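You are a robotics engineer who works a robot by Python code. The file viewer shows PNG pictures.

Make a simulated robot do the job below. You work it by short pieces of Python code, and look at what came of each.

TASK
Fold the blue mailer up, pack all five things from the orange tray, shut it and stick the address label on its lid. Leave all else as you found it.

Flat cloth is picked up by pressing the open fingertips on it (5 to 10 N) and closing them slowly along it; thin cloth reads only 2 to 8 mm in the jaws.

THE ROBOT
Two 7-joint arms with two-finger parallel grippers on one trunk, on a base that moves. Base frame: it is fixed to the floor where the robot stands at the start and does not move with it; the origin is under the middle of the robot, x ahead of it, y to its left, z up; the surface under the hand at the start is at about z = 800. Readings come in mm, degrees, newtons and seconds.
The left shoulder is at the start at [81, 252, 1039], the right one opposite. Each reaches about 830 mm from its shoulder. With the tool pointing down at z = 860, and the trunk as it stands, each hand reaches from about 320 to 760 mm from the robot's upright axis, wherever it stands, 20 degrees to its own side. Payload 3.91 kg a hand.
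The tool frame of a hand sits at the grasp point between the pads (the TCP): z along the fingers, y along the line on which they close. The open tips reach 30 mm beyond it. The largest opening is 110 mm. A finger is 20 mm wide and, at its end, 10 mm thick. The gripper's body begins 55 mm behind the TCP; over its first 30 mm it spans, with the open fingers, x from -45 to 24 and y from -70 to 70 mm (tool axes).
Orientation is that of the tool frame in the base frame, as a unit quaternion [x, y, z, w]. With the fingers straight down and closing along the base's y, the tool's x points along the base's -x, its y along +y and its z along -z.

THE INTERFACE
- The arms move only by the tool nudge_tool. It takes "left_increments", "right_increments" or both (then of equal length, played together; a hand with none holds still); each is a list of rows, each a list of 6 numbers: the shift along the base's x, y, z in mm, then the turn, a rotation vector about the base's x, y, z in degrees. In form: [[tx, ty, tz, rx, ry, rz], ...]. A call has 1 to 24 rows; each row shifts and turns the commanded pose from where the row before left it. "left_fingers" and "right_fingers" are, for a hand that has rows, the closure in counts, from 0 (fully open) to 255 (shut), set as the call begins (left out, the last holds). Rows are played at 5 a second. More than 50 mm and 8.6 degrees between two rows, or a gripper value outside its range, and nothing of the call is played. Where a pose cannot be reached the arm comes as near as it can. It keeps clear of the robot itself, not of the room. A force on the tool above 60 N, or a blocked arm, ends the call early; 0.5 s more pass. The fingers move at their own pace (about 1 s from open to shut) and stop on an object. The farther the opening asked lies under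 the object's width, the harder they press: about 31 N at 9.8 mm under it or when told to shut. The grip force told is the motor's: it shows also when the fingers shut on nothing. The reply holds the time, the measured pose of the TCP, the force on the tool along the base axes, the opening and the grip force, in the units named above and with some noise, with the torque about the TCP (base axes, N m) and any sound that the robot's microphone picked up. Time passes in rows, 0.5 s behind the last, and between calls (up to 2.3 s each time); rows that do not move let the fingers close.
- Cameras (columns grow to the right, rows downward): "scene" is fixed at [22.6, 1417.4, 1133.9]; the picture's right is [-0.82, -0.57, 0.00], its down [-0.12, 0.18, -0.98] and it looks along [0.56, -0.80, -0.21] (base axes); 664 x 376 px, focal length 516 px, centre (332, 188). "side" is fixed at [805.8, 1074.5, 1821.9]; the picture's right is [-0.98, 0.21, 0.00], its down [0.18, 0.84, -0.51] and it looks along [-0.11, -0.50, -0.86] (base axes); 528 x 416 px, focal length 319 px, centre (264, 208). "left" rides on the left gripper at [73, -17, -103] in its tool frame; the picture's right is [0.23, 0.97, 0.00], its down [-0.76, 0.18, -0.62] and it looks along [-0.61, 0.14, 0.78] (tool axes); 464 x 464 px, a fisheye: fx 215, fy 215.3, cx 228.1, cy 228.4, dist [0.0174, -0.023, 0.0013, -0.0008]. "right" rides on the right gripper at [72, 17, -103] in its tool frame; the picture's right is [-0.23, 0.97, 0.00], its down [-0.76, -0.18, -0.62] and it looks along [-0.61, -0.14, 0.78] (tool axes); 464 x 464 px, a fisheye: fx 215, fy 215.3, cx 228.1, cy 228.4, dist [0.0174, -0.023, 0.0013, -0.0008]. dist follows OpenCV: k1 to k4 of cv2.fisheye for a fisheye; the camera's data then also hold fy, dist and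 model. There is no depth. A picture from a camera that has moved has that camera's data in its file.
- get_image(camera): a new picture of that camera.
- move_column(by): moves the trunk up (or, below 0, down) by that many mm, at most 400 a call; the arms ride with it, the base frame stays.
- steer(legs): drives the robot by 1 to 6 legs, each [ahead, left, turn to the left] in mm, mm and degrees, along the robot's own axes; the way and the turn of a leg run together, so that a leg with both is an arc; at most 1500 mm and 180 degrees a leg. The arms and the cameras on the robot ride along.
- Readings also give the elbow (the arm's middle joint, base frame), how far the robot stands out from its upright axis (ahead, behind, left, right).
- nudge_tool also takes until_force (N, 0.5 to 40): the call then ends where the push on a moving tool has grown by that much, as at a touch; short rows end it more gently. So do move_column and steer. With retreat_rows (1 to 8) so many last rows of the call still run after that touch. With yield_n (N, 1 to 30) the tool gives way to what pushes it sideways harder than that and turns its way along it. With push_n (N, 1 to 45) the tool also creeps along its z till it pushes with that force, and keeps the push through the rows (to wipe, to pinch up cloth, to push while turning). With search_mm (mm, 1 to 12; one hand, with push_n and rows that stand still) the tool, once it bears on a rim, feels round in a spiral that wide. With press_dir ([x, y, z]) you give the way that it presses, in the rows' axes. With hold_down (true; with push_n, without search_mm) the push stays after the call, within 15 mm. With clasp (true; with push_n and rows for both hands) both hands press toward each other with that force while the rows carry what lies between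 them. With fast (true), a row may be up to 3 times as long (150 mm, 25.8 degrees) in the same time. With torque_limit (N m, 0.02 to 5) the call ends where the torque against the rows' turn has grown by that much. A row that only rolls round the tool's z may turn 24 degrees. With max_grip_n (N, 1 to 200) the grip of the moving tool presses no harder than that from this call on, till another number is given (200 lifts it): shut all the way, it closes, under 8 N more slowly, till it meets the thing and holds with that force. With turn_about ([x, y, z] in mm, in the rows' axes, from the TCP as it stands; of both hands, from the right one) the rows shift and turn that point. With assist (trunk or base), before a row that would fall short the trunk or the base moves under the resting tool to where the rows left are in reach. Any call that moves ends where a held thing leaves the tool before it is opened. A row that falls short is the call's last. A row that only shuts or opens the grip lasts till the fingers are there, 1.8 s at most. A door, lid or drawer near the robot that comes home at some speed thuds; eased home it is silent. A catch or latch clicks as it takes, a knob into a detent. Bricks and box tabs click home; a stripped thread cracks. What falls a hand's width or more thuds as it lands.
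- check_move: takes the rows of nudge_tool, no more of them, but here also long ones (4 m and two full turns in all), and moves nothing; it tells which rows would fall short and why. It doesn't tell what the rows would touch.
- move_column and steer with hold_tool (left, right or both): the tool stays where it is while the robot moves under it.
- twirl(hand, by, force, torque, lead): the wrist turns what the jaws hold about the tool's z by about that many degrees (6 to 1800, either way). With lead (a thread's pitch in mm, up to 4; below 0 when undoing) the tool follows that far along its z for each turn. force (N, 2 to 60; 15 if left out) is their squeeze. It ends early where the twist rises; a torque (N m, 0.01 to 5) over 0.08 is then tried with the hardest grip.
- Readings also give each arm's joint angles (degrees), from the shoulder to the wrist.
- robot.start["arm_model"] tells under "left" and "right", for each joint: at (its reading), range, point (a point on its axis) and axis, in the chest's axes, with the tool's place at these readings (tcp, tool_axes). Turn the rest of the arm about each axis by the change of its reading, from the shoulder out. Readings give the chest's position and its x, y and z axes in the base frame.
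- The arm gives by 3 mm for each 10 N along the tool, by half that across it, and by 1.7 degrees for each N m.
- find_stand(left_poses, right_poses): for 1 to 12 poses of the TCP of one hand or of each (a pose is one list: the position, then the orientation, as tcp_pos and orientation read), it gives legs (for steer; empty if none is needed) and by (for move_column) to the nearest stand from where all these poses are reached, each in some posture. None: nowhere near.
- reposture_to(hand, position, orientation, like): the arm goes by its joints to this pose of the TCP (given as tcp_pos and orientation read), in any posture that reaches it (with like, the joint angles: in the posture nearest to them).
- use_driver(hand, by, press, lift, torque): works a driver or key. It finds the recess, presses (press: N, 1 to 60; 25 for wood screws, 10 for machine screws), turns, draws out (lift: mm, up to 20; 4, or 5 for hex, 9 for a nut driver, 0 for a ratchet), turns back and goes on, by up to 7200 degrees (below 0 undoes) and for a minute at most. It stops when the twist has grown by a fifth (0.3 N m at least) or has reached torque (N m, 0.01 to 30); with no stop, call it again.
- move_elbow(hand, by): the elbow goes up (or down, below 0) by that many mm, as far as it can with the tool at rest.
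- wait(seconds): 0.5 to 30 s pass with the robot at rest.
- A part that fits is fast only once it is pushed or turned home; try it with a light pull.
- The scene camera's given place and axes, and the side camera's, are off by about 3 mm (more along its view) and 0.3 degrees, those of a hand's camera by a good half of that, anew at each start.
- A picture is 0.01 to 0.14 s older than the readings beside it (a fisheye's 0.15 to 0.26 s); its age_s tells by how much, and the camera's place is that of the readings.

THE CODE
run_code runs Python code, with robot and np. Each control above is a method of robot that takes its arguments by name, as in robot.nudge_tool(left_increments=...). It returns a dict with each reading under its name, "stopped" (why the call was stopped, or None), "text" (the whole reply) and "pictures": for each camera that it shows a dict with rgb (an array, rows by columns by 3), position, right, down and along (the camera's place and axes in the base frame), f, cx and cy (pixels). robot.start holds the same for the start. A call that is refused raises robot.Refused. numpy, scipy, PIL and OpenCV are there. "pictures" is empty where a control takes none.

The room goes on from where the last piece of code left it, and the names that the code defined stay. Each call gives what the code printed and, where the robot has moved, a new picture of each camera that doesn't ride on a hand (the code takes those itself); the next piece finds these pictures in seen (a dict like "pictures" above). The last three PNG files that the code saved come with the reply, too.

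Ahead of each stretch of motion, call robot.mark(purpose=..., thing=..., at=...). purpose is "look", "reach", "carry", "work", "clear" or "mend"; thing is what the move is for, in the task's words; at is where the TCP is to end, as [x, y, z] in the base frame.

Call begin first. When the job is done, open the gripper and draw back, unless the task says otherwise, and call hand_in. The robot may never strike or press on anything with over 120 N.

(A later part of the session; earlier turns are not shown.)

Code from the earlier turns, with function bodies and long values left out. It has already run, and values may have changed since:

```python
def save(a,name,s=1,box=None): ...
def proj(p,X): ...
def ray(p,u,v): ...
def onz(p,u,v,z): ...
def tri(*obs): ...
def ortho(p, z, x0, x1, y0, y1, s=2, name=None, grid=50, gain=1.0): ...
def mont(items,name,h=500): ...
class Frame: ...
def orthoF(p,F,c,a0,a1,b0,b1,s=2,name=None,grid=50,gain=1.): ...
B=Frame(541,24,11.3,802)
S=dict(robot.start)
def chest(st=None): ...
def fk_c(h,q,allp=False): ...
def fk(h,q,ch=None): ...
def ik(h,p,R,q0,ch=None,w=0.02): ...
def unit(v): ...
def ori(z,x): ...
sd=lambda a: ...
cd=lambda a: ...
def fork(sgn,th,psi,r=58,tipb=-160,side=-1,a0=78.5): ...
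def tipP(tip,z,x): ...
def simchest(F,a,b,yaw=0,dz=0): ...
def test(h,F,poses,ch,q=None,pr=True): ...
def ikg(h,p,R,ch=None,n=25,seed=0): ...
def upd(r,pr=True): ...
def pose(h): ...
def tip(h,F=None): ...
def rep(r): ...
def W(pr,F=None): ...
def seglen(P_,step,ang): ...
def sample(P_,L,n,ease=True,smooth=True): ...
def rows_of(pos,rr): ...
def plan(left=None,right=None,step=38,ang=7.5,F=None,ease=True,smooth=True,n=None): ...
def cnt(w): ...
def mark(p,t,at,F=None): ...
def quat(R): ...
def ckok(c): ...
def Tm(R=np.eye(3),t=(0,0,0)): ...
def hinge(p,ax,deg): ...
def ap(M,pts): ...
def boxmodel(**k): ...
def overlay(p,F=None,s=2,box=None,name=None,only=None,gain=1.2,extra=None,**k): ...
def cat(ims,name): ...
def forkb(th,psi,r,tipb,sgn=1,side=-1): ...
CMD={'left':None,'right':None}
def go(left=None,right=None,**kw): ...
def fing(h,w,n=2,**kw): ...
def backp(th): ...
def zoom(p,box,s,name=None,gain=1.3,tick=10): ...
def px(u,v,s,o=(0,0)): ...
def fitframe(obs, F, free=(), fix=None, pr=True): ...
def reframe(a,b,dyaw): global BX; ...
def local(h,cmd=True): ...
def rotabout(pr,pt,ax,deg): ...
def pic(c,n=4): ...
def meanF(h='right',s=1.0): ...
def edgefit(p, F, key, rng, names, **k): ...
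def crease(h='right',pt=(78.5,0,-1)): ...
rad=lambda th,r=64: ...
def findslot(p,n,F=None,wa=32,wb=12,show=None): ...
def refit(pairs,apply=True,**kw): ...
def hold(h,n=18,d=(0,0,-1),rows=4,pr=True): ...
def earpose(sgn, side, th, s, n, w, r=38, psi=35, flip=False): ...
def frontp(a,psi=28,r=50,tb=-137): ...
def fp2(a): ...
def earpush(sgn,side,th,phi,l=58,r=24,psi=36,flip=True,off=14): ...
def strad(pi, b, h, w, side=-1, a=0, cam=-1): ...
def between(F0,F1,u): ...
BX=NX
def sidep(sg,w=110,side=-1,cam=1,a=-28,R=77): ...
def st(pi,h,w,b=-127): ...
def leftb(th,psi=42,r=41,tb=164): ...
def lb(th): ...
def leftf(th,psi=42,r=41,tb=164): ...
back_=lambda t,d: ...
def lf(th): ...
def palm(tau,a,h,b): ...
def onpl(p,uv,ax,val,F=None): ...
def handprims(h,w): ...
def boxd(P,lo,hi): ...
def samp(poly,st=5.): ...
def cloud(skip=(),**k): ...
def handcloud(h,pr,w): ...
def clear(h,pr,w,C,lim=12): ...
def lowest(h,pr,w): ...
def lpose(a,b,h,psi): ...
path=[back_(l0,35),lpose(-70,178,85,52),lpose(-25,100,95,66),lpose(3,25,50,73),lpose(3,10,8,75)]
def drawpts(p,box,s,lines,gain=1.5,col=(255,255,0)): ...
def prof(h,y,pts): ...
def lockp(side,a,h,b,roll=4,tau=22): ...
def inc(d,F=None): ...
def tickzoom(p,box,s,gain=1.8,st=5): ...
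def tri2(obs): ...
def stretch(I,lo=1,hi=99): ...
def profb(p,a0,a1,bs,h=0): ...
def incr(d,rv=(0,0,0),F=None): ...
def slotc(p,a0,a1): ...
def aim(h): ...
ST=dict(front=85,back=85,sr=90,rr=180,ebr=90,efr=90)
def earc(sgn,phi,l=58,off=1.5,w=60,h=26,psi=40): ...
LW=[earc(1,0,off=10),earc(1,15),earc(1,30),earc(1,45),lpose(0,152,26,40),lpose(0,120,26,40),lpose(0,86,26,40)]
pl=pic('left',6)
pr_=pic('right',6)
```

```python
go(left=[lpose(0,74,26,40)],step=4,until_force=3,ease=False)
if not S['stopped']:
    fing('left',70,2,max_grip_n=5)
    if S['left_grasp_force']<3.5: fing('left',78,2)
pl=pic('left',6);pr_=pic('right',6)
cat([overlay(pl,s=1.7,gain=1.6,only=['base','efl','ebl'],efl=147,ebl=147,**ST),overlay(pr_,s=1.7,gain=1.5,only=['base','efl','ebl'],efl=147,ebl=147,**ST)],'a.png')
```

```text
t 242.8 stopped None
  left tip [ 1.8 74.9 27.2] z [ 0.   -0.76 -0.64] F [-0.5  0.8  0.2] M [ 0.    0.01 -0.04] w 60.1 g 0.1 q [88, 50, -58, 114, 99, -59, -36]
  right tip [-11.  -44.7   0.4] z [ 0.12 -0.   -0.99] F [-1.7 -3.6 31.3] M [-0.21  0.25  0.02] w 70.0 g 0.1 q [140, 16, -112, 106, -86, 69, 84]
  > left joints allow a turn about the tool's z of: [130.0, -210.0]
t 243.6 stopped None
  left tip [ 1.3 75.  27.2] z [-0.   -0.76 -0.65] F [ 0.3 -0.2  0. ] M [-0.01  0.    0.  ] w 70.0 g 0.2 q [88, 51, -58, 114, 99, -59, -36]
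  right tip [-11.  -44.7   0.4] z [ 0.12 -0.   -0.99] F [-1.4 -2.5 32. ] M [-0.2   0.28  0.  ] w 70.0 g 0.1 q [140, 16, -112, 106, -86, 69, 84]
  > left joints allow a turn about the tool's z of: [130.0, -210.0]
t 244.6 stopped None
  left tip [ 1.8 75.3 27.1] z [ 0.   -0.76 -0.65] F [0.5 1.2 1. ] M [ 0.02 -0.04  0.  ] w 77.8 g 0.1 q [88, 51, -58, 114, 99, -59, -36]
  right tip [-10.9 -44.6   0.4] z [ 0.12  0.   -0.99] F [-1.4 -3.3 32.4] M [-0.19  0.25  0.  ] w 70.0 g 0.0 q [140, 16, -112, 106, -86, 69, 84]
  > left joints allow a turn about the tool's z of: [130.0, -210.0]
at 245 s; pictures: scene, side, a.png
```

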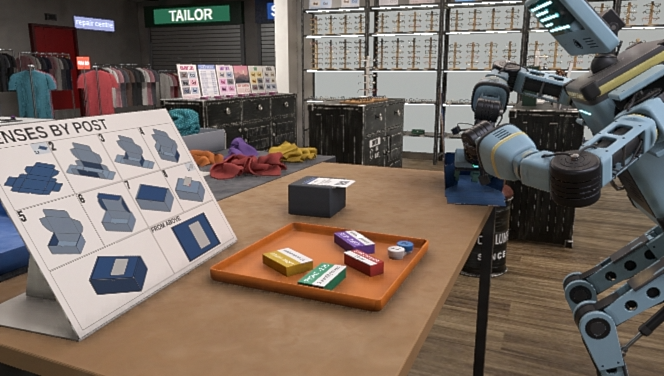

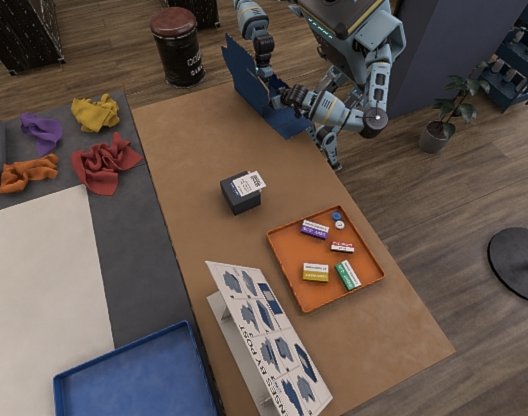

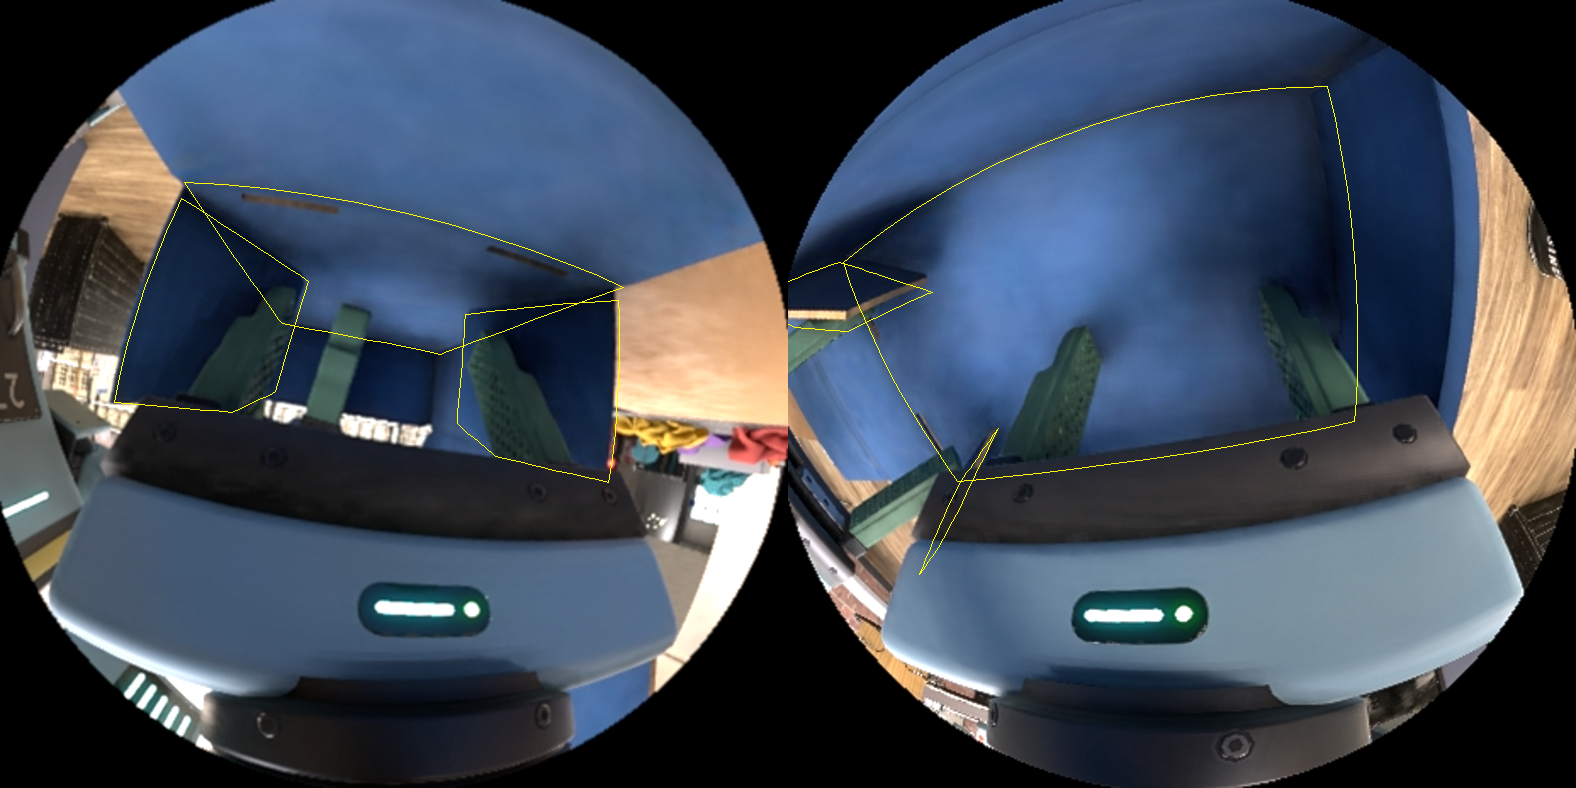

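```python
TAU=26
def ls(pi,b,h,w,a=27,tau=TAU):
    # left straddle: leading corner of the outer finger's pad at (a,b,h)
    z0=np.array([0,-cd(pi),-sd(pi)]);up=np.array([0,-sd(pi),cd(pi)]);ea=np.array([1.,0,0])
    z=z0*cd(tau)+ea*sd(tau);tp=np.array([a,b,h])-z0*10*sd(tau)+up*w/2
    return tipP(tp,z,ea)
def lside(sg,a,R=77,w=110): return ls(0,123+R*cd(sg)+3*sd(sg),R*sd(sg)-3*cd(sg)-1.5,w,a)
for b in(120,200,280,350): 
    e0,e1=BX.l(B.w([-104,0,0])),BX.l(B.w([-104,300,0]));print(b,np.interp(b,[e0[1],e0[1]+10*(e1-e0)[1]],[e0[0],e0[0]+10*(e1-e0)[0]]).round(1))
out=lpose(0,170,34,40)
ent=ls(0,200,-11,110,a=-72)
mid=tipP([-70,262,62],unit([0.25,-0.9,-0.35]),[0.75,0.3,-0.55])
pre=ls(0,222,-4,110,a=-112)
WA=[out,lpose(-12,232,44,36),mid,ls(0,240,8,110,a=-112),ls(0,212,-11,110,a=-100),ent]
WB=[lside(10,-72),lside(22,-50),lside(34,-10),lside(46,20),lside(60,27),lside(75,27),lside(88,27)]
WC=[ls(p_,127,62,60) for p_ in(0,30,60,90)]+[ls(90,127,48,60),ls(90,127,36,46),ls(90,127,27,32),lockp(1,28,18,124.8,roll=9,tau=28)]
Rc=handcloud('right',local('right',False),70)
def tabled(h,pr,w):
    Q=B.l(BX.w(handcloud(h,pr,w)));d=np.maximum(np.maximum(-104-Q[:,0],Q[:,2]+2),0);return d.min().round(0)
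for t,w in zip(WA,[78,100,110,110,110,110]):
    C=cloud(efl=85,ebl=85,**ST);print('A',clear('left',t,w,C,12),'table',tabled('left',t,w))
for t,sg in zip(WB,[10,22,34,46,60,75,88]):
    C=cloud(efl=90,ebl=90,sl=sg,**ST);C['R']=Rc;print('B',sg,clear('left',t,110,C,12),'table',tabled('left',t,110))
for t,w,rl in zip(WC,[60,60,60,60,60,46,32,18],[0,35,72,109,122,140,158,180]):
    C=cloud(efl=90,ebl=90,sl=89,rl=rl,**ST);C['R']=Rc;print('C',clear('left',t,w,C,14))
test('left',BX,[(str(i),t) for i,t in enumerate(WA+WB+WC)],chest());
```

```text
120 -61.0
200 -52.5
280 -35.9
350 -21.5
A [] table 29.0
A [] table 39.0
A [] table 37.0
A [] table 59.0
A [] table 42.0
A ['f-/sl 11', 'f-/il 11'] table 12.0
B 10 ['f-/sl 5', 'f-/il 5'] table 12.0
B 22 ['f-/sl 5', 'f-/il 7'] table 11.0
B 34 ['f-/sl 4', 'f-/il 7', 'palm/il 5'] table 26.0
B 46 ['f-/sl 4', 'f-/il 8', 'palm/il 9'] table 39.0
B 60 ['f-/sl 4', 'f-/il 8'] table 50.0
B 75 ['f-/sl 3', 'f-/il 8'] table 59.0
B 88 ['f-/ebl 9', 'f-/sl 3', 'f-/il 8'] table 62.0
C ['f-/ebl 7', 'f-/sl 3', 'f+/il 2']
C ['f-/ebl 7', 'f-/sl 4', 'f+/il -2']
C ['f-/ebl 7', 'f-/sl 4', 'f+/il -3']
C ['f-/ebl 7', 'f-/sl 3', 'f+/il -0', 'f-/il 9', 'palm/R 12']
C ['f-/ebl 7', 'f-/sl 3', 'f+/il 0', 'f-/il 10', 'palm/R 2']
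C ['f-/efl 14', 'f-/ebl 7', 'f-/sl 3', 'f+/il 0', 'f-/il 10', 'palm/R 9']
C ['f-/efl 11', 'f-/ebl 7', 'f-/sl 3', 'palm/sl 13', 'f+/il 1', 'f-/il 11', 'palm/il 11']
C ['f+/base 11', 'f+/efl 11', 'f-/efl 7', 'palm/efl -1', 'f+/ebl 4', 'f-/ebl 6', 'f+/sl 7', 'f-/sl 1', 'palm/sl -2', 'f+/il -1', 'f-/il 8', 'palm/il -2', 'palm/R 13']
0 err 0.0 [ 83.  64. -52. 113. 112. -62. -51.] elbow [-233.  538.  145.]
1 err 0.0 [ 77.  74. -48. 111. 126. -63. -66.] elbow [-278.  566.  171.]
2 err 0.0 [  18.   46.   26.  125.  113.  -74. -109.] elbow [-405.  510.   18.]
3 err 0.0 [   9.   19.   35.  133.  114.  -74. -152.] elbow [-489.  388.  -54.]
4 err 0.0 [  10.   16.   28.  132.  108.  -72. -153.] elbow [-483.  372.  -62.]
5 err 0.0 [  15.   17.   24.  130.  105.  -70. -151.] elbow [-454.  373.  -69.]
6 err 0.0 [  17.   19.   24.  132.  104.  -69. -147.] elbow [-447.  380.  -68.]
7 err 0.0 [  22.   21.   22.  131.  103.  -68. -143.] elbow [-417.  388.  -69.]
8 err 0.0 [  30.   22.   18.  126.   99.  -67. -140.] elbow [-370.  393.  -67.]
9 err 0.0 [  37.   23.   14.  122.   97.  -66. -137.] elbow [-334.  392.  -63.]
10 err 0.0 [  40.   23.   11.  123.   94.  -65. -134.] elbow [-319.  389.  -61.]
11 err 0.0 [  41.   22.    9.  125.   91.  -63. -131.] elbow [-311.  382.  -62.]
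12 err 0.0 [  42.   21.    6.  126.   87.  -62. -129.] elbow [-306.  375.  -63.]
13 err 0.0 [  38.   19.    6.  123.   89.  -62. -136.] elbow [-328.  366.  -72.]
14 err 0.0 [  53.   27.   -5.  130.   67.  -79. -119.] elbow [-253.  401.  -31.]
15 err 0.0 [  73.   27.  -25.  130.   52. -104. -112.] elbow [-168.  384.   23.]
16 err 0.0 [  99.   28.  -59.  123.   53. -114. -102.] elbow [-96. 373. 128.]
17 err 0.0 [  98.   28.  -60.  123.   51. -113. -102.] elbow [-100.  376.  121.]
18 err 0.0 [  97.   30.  -60.  124.   50. -111. -103.] elbow [-106.  385.  116.]
19 err 0.0 [  95.   32.  -61.  124.   49. -110. -103.] elbow [-112.  393.  112.]
20 err 0.0 [  97.   31.  -67.  123.   44. -114. -105.] elbow [-107.  387.  116.]
at 245 s; pictures: none, as the robot has not moved
```

```python
upd(robot.wait(seconds=2.5),pr=False)
mark('reach','left side wall of the blue mailer',ent[0])
go(left=[lpose(0,150,30,40),WA[1]],step=34)
pl=pic('left',4);pr_=pic('right',6)
cat([overlay(pl,s=1.7,gain=1.6,only=['base','efl','ebl'],efl=85,ebl=85,**ST),overlay(pr_,s=3.4,box=(0,120,230,350),gain=1.5,only=['base','efl','ebl'],efl=85,ebl=85,**ST)],'a.png')
go(left=WA[2:]+WB,dry=True)
```

```text
t 248.8 stopped None
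  left tip [ -8.3 233.   44.8] z [-0.   -0.81 -0.59] F [ 0.4 -0.7 -0.7] M [ 0.03 -0.01  0.01] w 77.9 g 0.1 q [78, 74, -48, 110, 126, -63, -66]
  right tip [-10.9 -44.6   0.4] z [ 0.13  0.   -0.99] F [-2.1 -2.6 32.9] M [-0.2   0.25 -0.02] w 70.0 g 0.1 q [140, 16, -112, 106, -86, 69, 84]
  > left joints allow a turn about the tool's z of: [110.0, -240.0]
20 rows every row is in reach
at 249 s; pictures: scene, side, a.png
```

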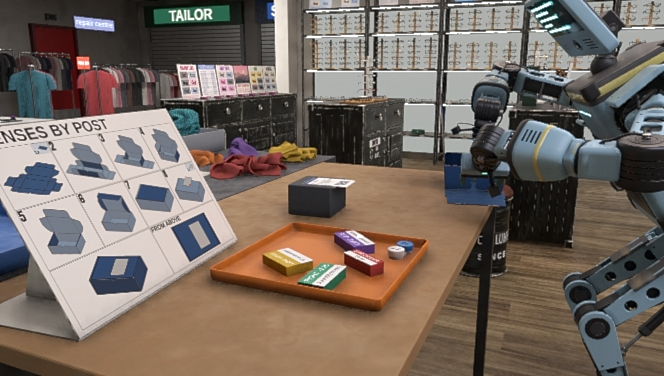

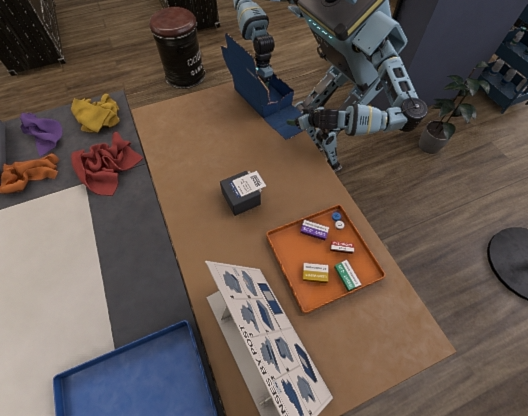

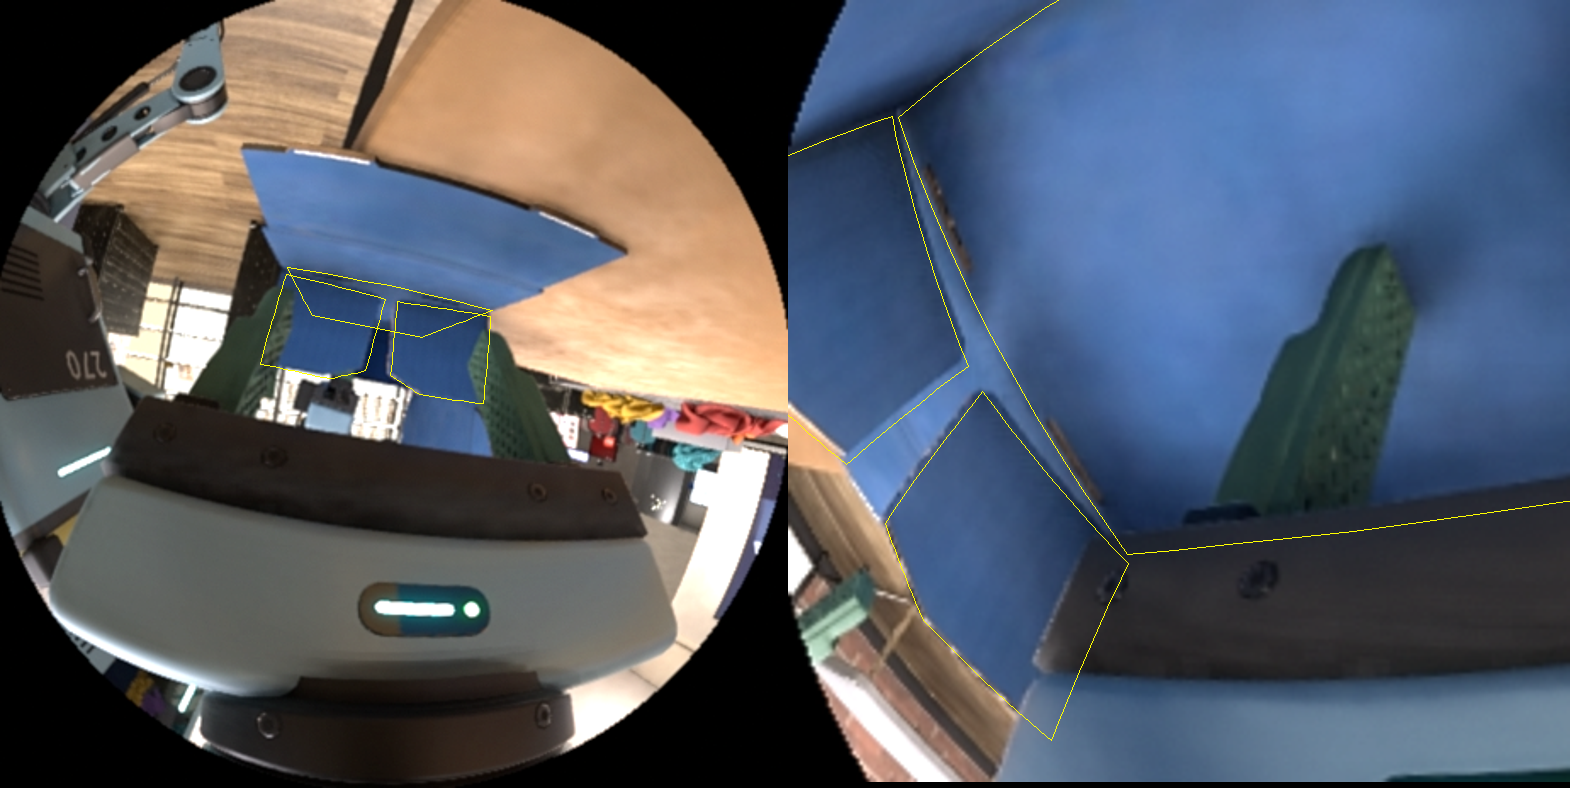

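```python
def along(h,wps,N=30,F=None):
    F=F or BX;PP=path(h,wps,F=F);L=seglen(PP,38,7.5);ps,Rs=sample(PP,L,N,False,True)
    return [(F.l(p),F.R.T@(R if isinstance(R,np.ndarray) else R.as_matrix())) for p,R in zip(ps,Rs)]
C=cloud(efl=85,ebl=85,**ST);bad=False
for i,t in enumerate(along('left',WA[2:],24)):
    c=clear('left',t,110,C,9);td=tabled('left',t,110)
    if c or td<11: print(i,c,td);bad=bad or any(float(x.split()[-1])<4 for x in c) or td<6
if not bad:
    go(left=WA[2:],lw=110,max_grip_n=40)
    pl=pic('left',4);overlay(pl,s=1.7,gain=1.4,name='a.png',only=['base','sl','il','efl','ebl'],efl=83,ebl=83,**ST)
```

```text
t 253.6 stopped None
  left tip [-70.1 202.8  42.5] z [ 0.44 -0.9  -0.  ] F [ 0.2 -0.3 -0.3] M [0.01 0.04 0.03] w 110.1 g 0.1 q [19, 11, 26, 129, 101, -77, -150]
  right tip [-10.9 -44.6   0.4] z [ 0.13  0.   -0.99] F [-1.7 -3.  31.7] M [-0.22  0.26 -0.01] w 70.0 g 0.2 q [140, 16, -112, 106, -86, 69, 84]
  > left joints allow a turn about the tool's z of: [20.0, -360.0]
at 254 s; pictures: scene, side, a.png
```

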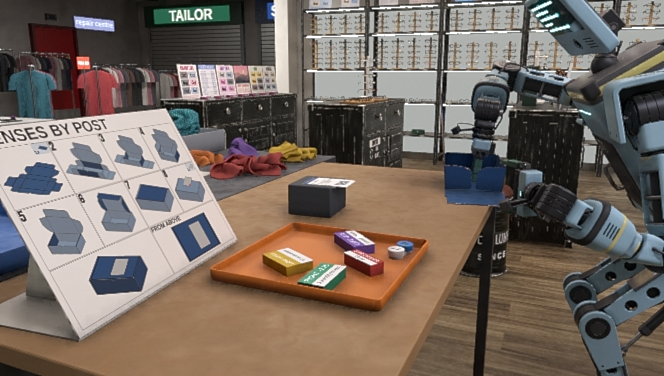

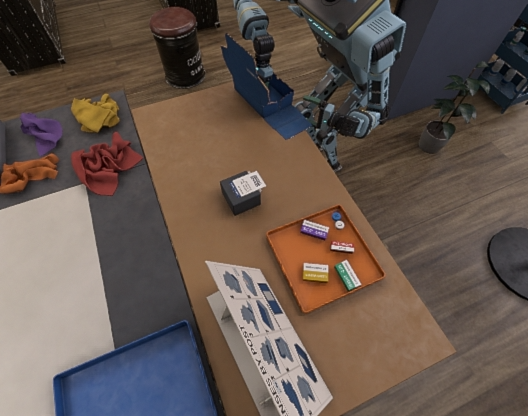

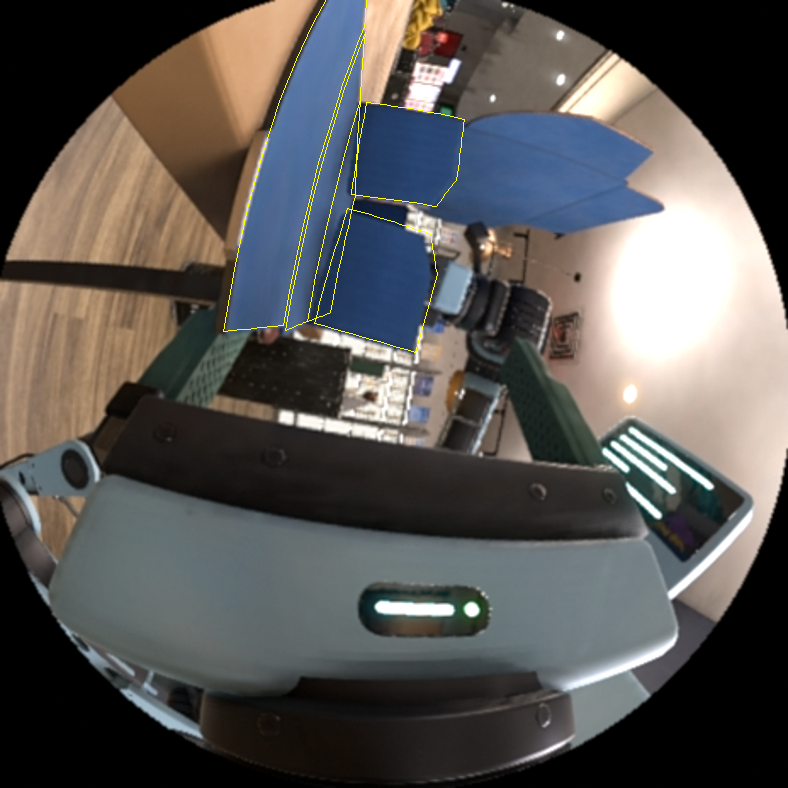

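```python
WB=[ls(0,199,-2,110,a=-67),lside(10,-66),lside(22,-48),lside(34,-12),lside(46,18)]
mark('work','left side wall of the blue mailer',lside(88,27)[0])
go(left=WB,step=15)
pl=pic('left',4);pr_=pic('right',4)
cat([overlay(pl,s=1.7,gain=1.4,only=['base','sl','il','efl','ebl'],efl=83,ebl=83,sl=46,**ST),overlay(pr_,s=1.7,gain=1.5,only=['base','efl','ebl','sl','il'],efl=85,ebl=85,sl=46,**ST)],'a.png')
```

```text
t 255.7 stopped None
  left tip [ 19.3 182.6 107. ] z [ 0.44 -0.9  -0.01] F [-0.8  0.8 -1.5] M [ 0.11 -0.    0.  ] w 110.1 g 0.4 q [39, 17, 17, 122, 93, -73, -136]
  right tip [-10.9 -44.6   0.4] z [ 0.12 -0.   -0.99] F [-1.7 -2.3 31.4] M [-0.19  0.21 -0.04] w 70.0 g 0.0 q [140, 16, -112, 106, -86, 69, 84]
  > left joints allow a turn about the tool's z of: [30.0, -310.0]
at 256 s; pictures: scene, side, a.png
```

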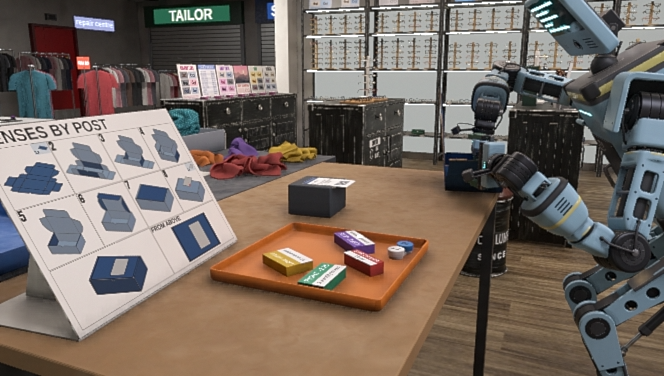

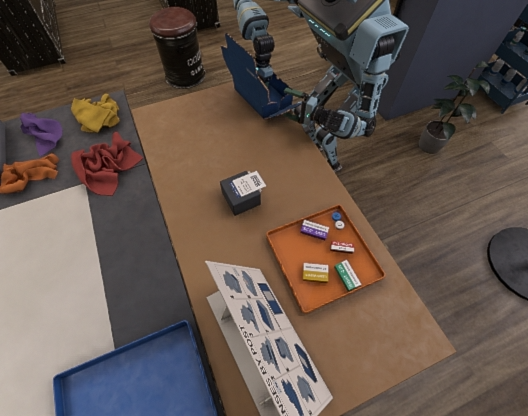

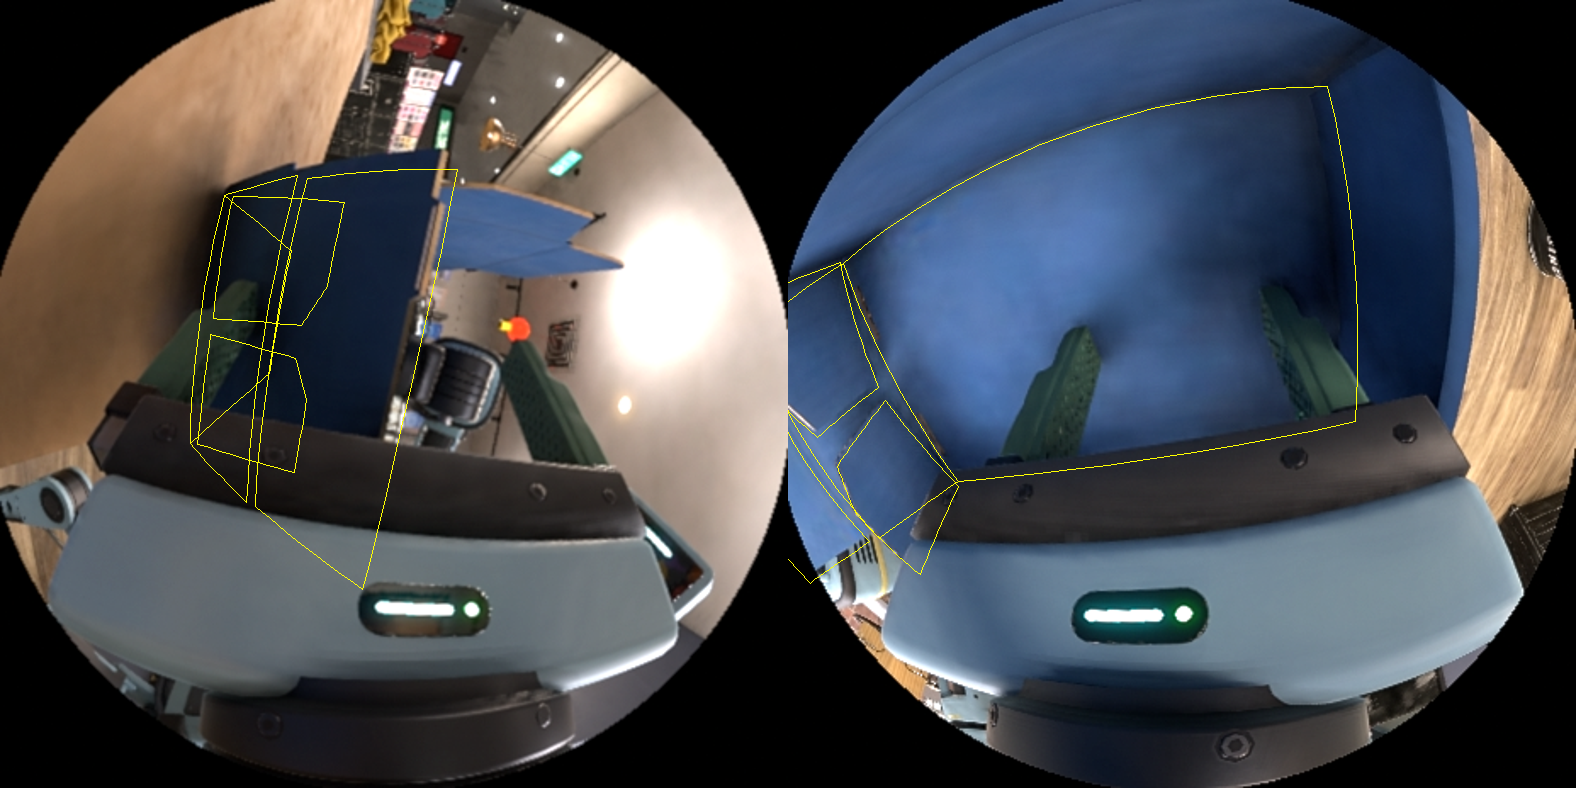

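```python
go(left=[lside(60,26),lside(74,27),lside(87,27)],step=12)
pl=pic('left',4);pr_=pic('right',4)
cat([overlay(pl,s=1.7,gain=1.4,only=['base','sl','il'],sl=87,**ST),overlay(pr_,s=1.7,gain=1.5,only=['base','efl','ebl','sl','il'],efl=88,ebl=88,sl=87,**ST)],'a.png')
```

```text
t 257.2 stopped None
  left tip [ 27.2 134.5 129.3] z [ 0.44 -0.9  -0.  ] F [-0.4  1.  -1.2] M [ 0.1   0.06 -0.04] w 110.1 g 0.0 q [43, 15, 9, 126, 85, -69, -129]
  right tip [-10.8 -44.6   0.4] z [ 0.13 -0.   -0.99] F [-1.3 -2.7 31.2] M [-0.18  0.24 -0.04] w 70.0 g 0.1 q [140, 16, -112, 106, -86, 69, 84]
  > left joints allow a turn about the tool's z of: [40.0, -300.0]
at 257 s; pictures: scene, side, a.png
```

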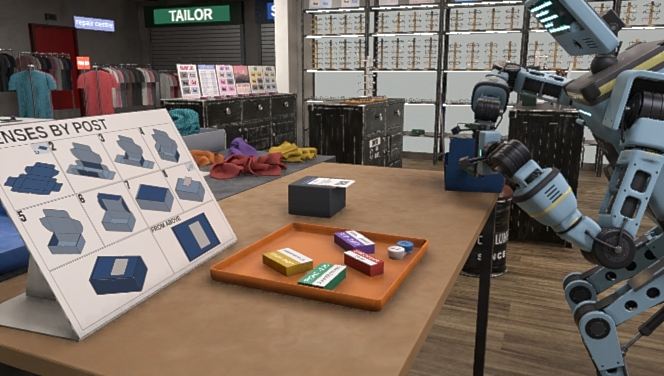

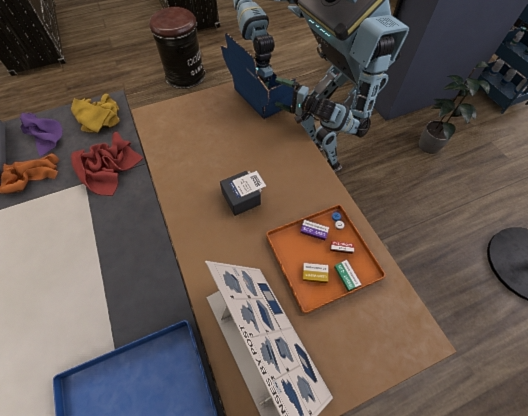

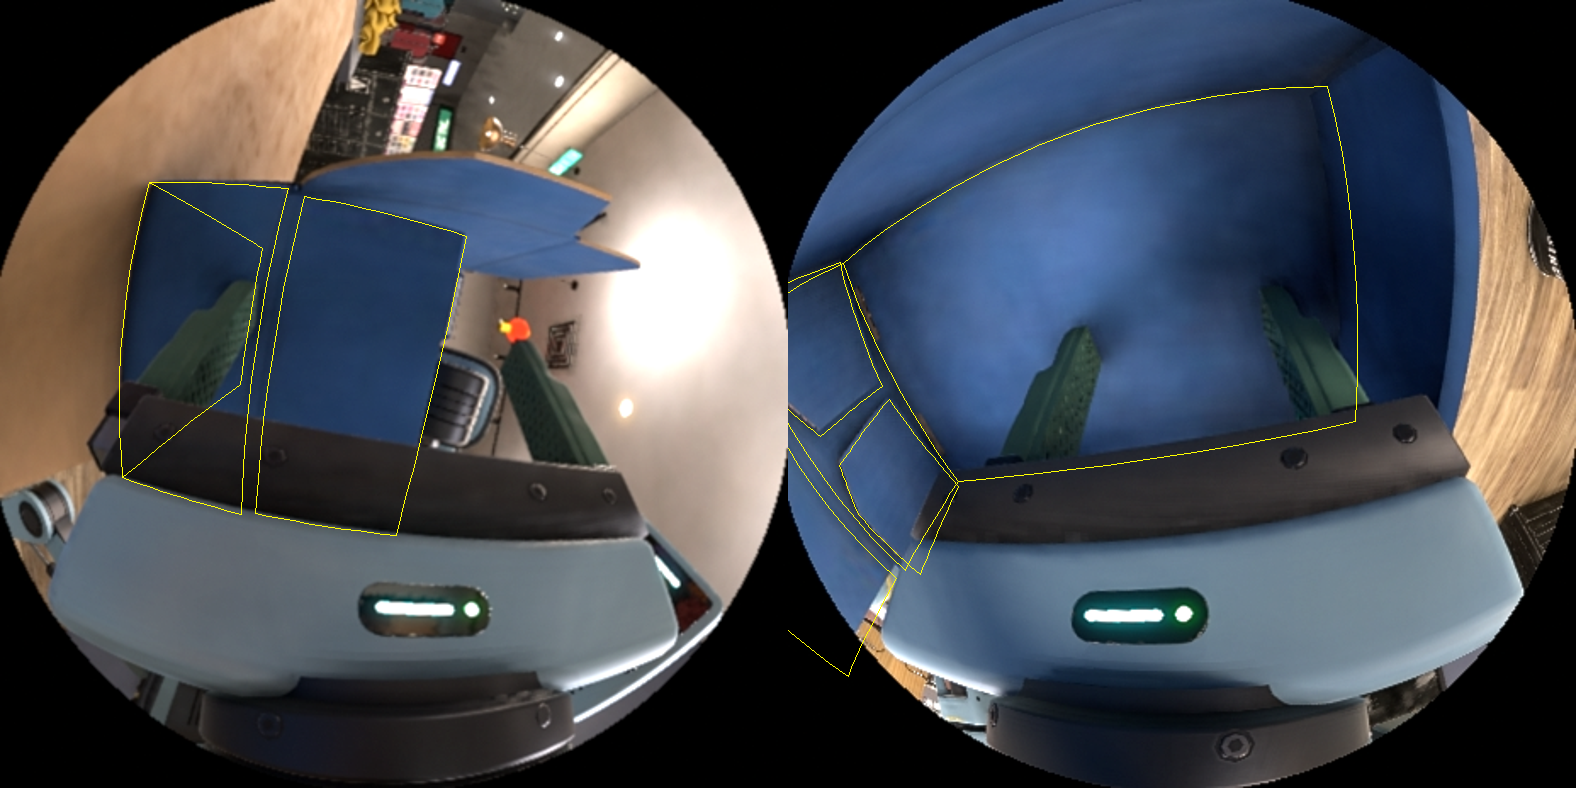

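```python
go(left=[ls(-3,128.5,66,110),ls(-6,127.5,52,110)],step=12,pr=False)
go(left=[ls(-5,127,62,60)],lw=60,n=2,still=1)
pl=pic('left',4);overlay(pl,s=1.7,gain=1.4,name='a.png',only=['base','sl','il'],sl=88,**ST)
go(left=[ls(p_,127,62,60) for p_ in(10,25,40,55,68,80)],dry=True)
```

```text
t 259.2 stopped None
  left tip [ 27.3 134.1  91.5] z [ 0.44 -0.89  0.08] F [-0.7  1.9  0.6] M [ 0.01 -0.02  0.  ] w 59.4 g 0.1 q [38, 10, 11, 121, 90, -67, -140]
  right tip [-10.7 -44.6   0.4] z [ 0.13 -0.   -0.99] F [-0.4 -2.9 32.2] M [-0.23  0.23  0.01] w 70.0 g 0.0 q [140, 16, -112, 106, -86, 69, 84]
  > left joints allow a turn about the tool's z of: [30.0, -310.0]
13 rows every row is in reach
at 259 s; pictures: scene, side, a.png
```

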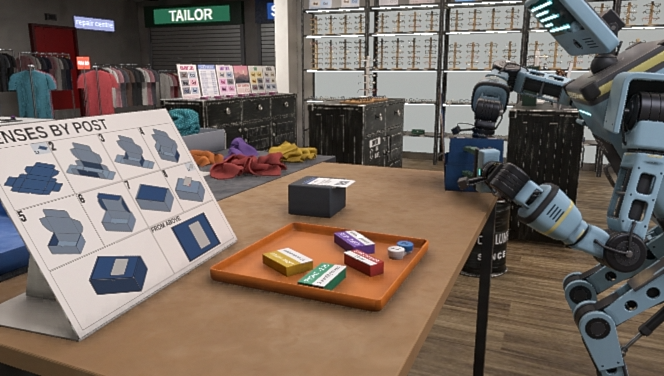

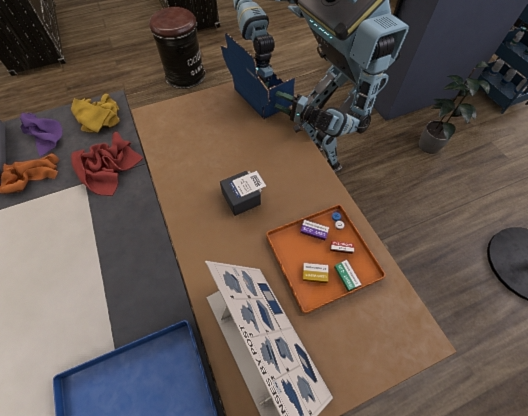

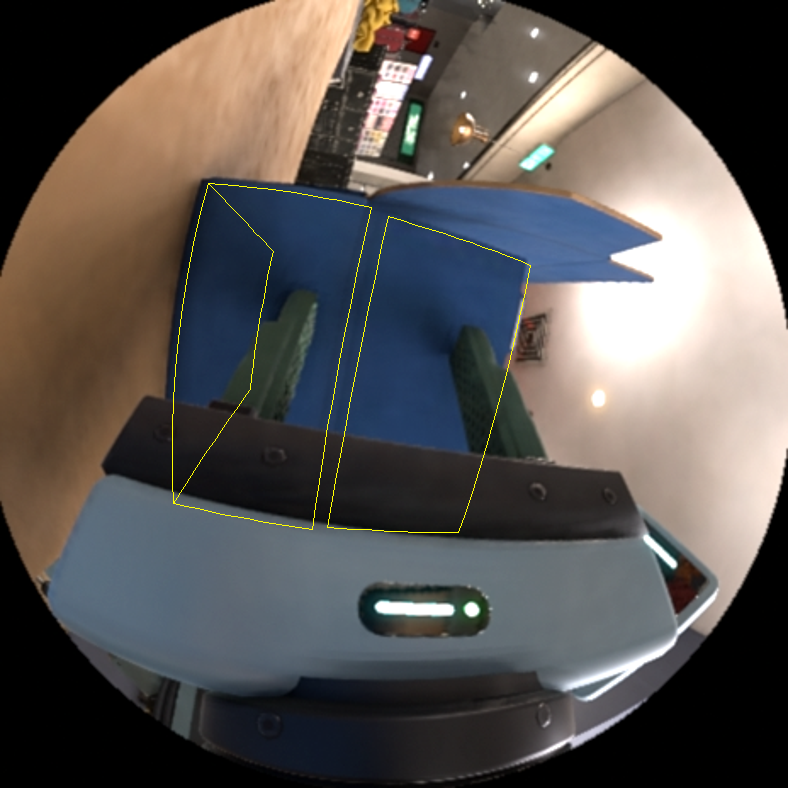

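```python
go(left=[ls(p_,126.5,62,60) for p_ in(10,25,40,55,68,79)]+[ls(82,126.5,48,60)],step=14,ang=6.5)
pl=pic('left',4);pr_=pic('right',4)
cat([overlay(pl,s=1.7,gain=1.4,only=['base','sl','il'],sl=89,rl=118,**ST),overlay(pr_,s=1.7,gain=1.7,only=['base','efl','ebl','il'],efl=90,ebl=90,sl=89,rl=118,**ST)],'a.png')
```

```text
t 262.6 stopped None
  left tip [26.2 99.1 58.9] z [ 0.44 -0.12 -0.89] F [0.4 0.1 3.6] M [-0.06 -0.05  0.01] w 60.0 g 0.0 q [94, 32, -55, 125, 52, -107, -102]
  right tip [-10.8 -44.6   0.4] z [ 0.13 -0.   -0.99] F [-0.1 -3.3 32. ] M [-0.19  0.18 -0.04] w 70.0 g 0.0 q [140, 16, -112, 106, -86, 69, 84]
  > left joints allow a turn about the tool's z of: [80.0, -280.0]
at 263 s; pictures: scene, side, a.png
```

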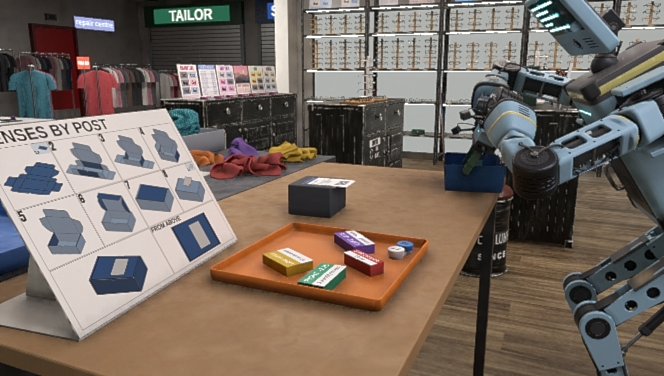

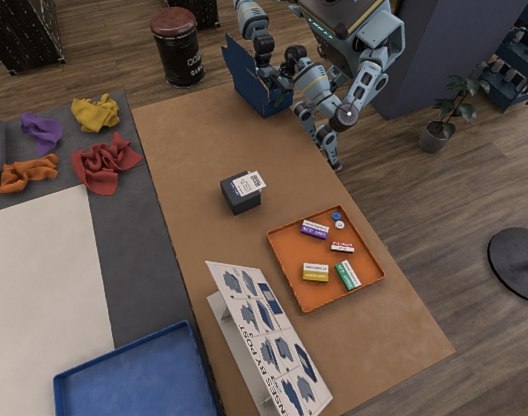

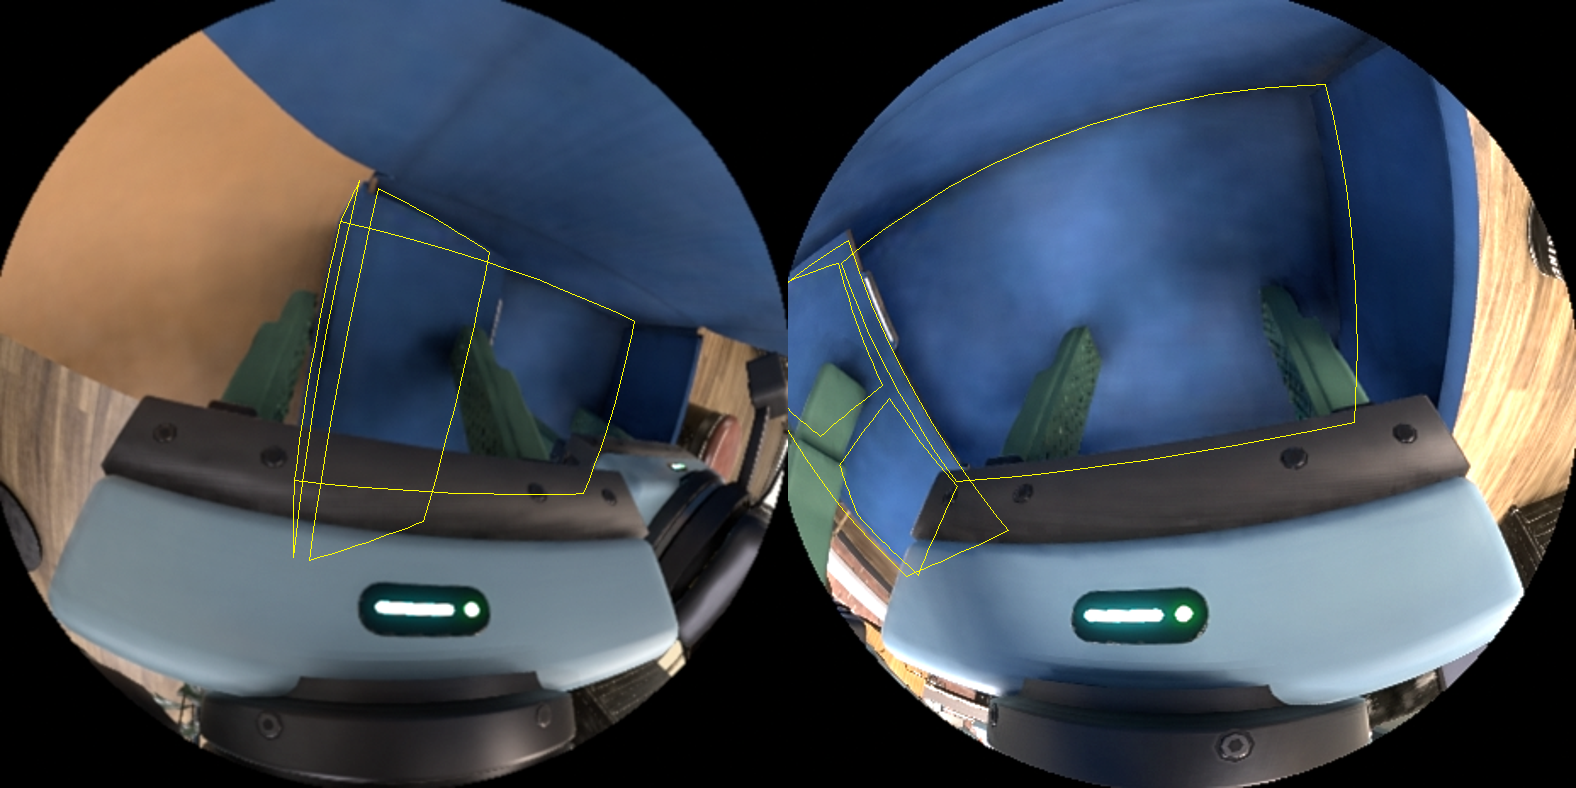

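```python
go(left=[ls(86,125.5,36,46),ls(91,125.5,26,32),lockp(1,28,21,123.5,roll=7,tau=28)],lw=0,max_grip_n=6,step=5,ang=3,still=2)
pl=pic('left',6);pr_=pic('right',6)
cat([overlay(pl,s=1.7,gain=1.4,only=['base','sl','il'],sl=90,rl=180,**ST),zoom(pr_,(0,120,230,350),3.4,gain=2)],'a.png')
```

```text
t 265.2 stopped None
  left tip [ 28.4 115.4  25.5] z [ 0.48  0.09 -0.87] F [ -1.  -12.2   7.5] M [-0.54  0.01 -0.09] w 34.7 g 5.9 q [111, 34, -81, 124, 54, -103, -95]
  right tip [-10.8 -44.4   0.5] z [ 0.13  0.   -0.99] F [ 0.8 -1.7 33.6] M [-0.31  0.2  -0.02] w 70.0 g 0.0 q [140, 16, -112, 106, -87, 69, 85]
  > left joints allow a turn about the tool's z of: [90.0, -270.0]
at 267 s; pictures: scene, side, a.png
```

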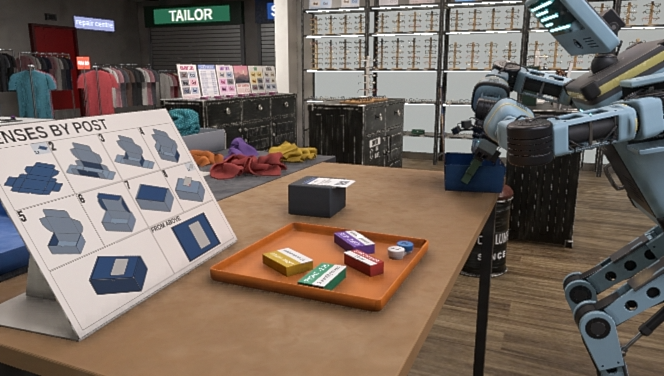

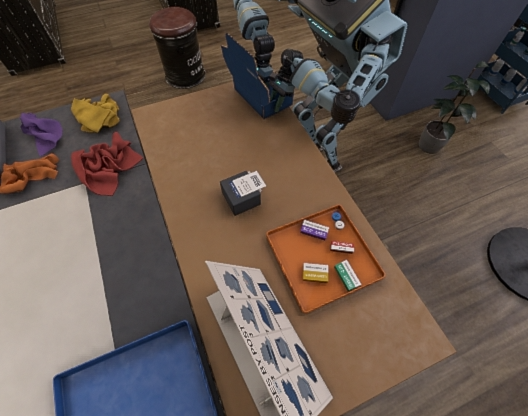

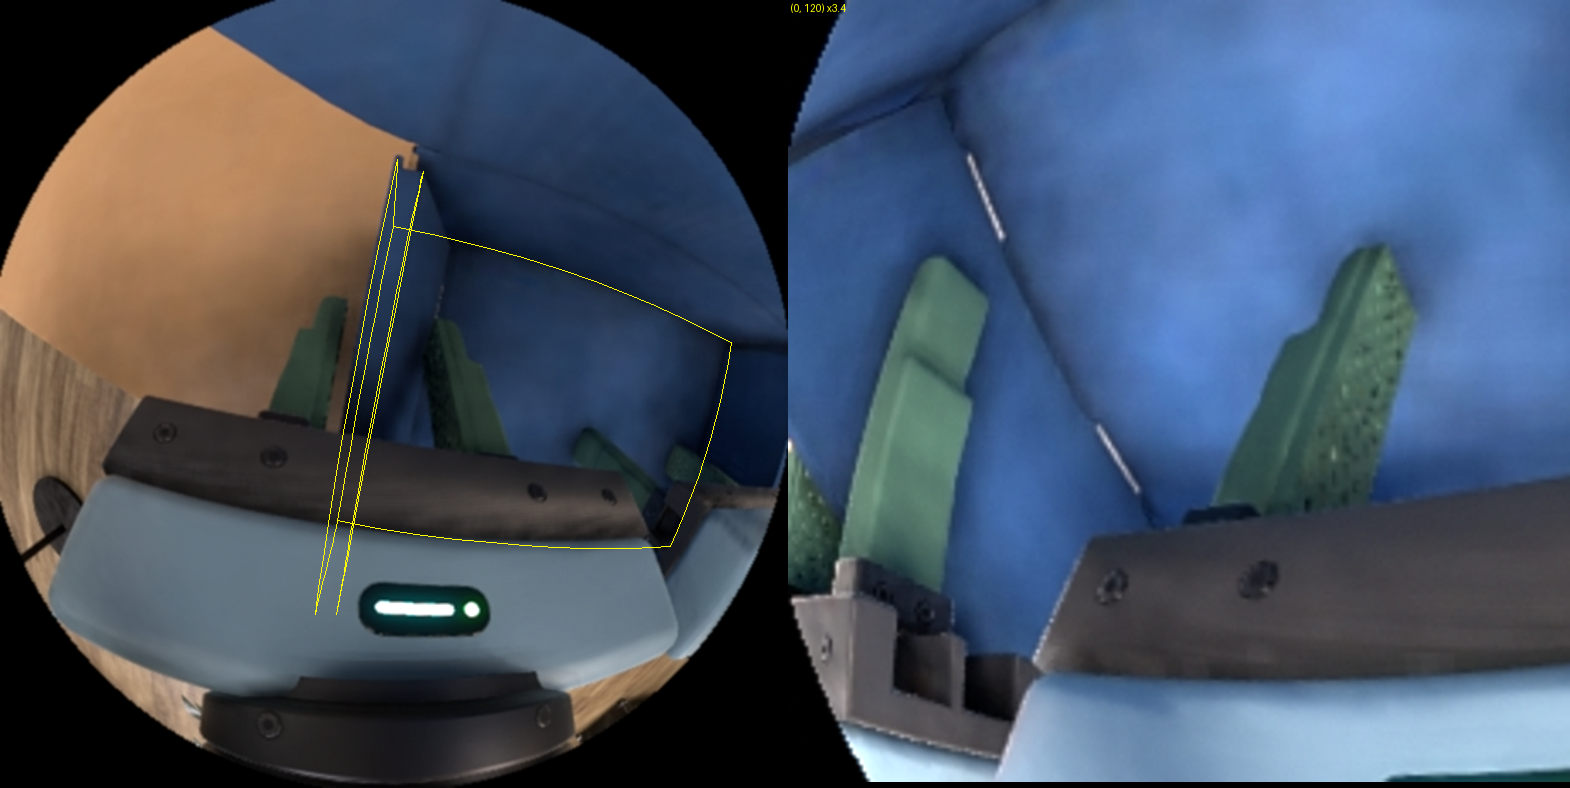

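```python
upd(robot.nudge_tool(left_increments=[incr([0,0,3]),incr([0,0,2]),[0]*6,[0]*6],left_fingers=255,max_grip_n=15))
pl=pic('left',6);pr_=pic('right',6)
cat([overlay(pl,s=1.7,gain=1.4,only=['base','sl','il'],sl=90,rl=180,**ST),zoom(pr_,(0,120,230,350),3.4,gain=2)],'a.png')
```

```text
t 270.8 stopped None
  left tip [ 29.3 122.9  27.2] z [ 0.47  0.1  -0.88] F [-3.5 -0.6  3.1] M [-0.83  0.02 -0.14] w 14.9 g 12.0 q [111, 35, -80, 124, 54, -103, -96]
  right tip [-10.8 -45.2   0.1] z [ 0.13  0.   -0.99] F [ 1.2 -3.  33.6] M [-0.14  0.19  0.03] w 70.3 g 0.2 q [140, 16, -112, 106, -87, 69, 84]
  > left joints allow a turn about the tool's z of: [90.0, -270.0]
at 271 s; pictures: scene, side, a.png
```

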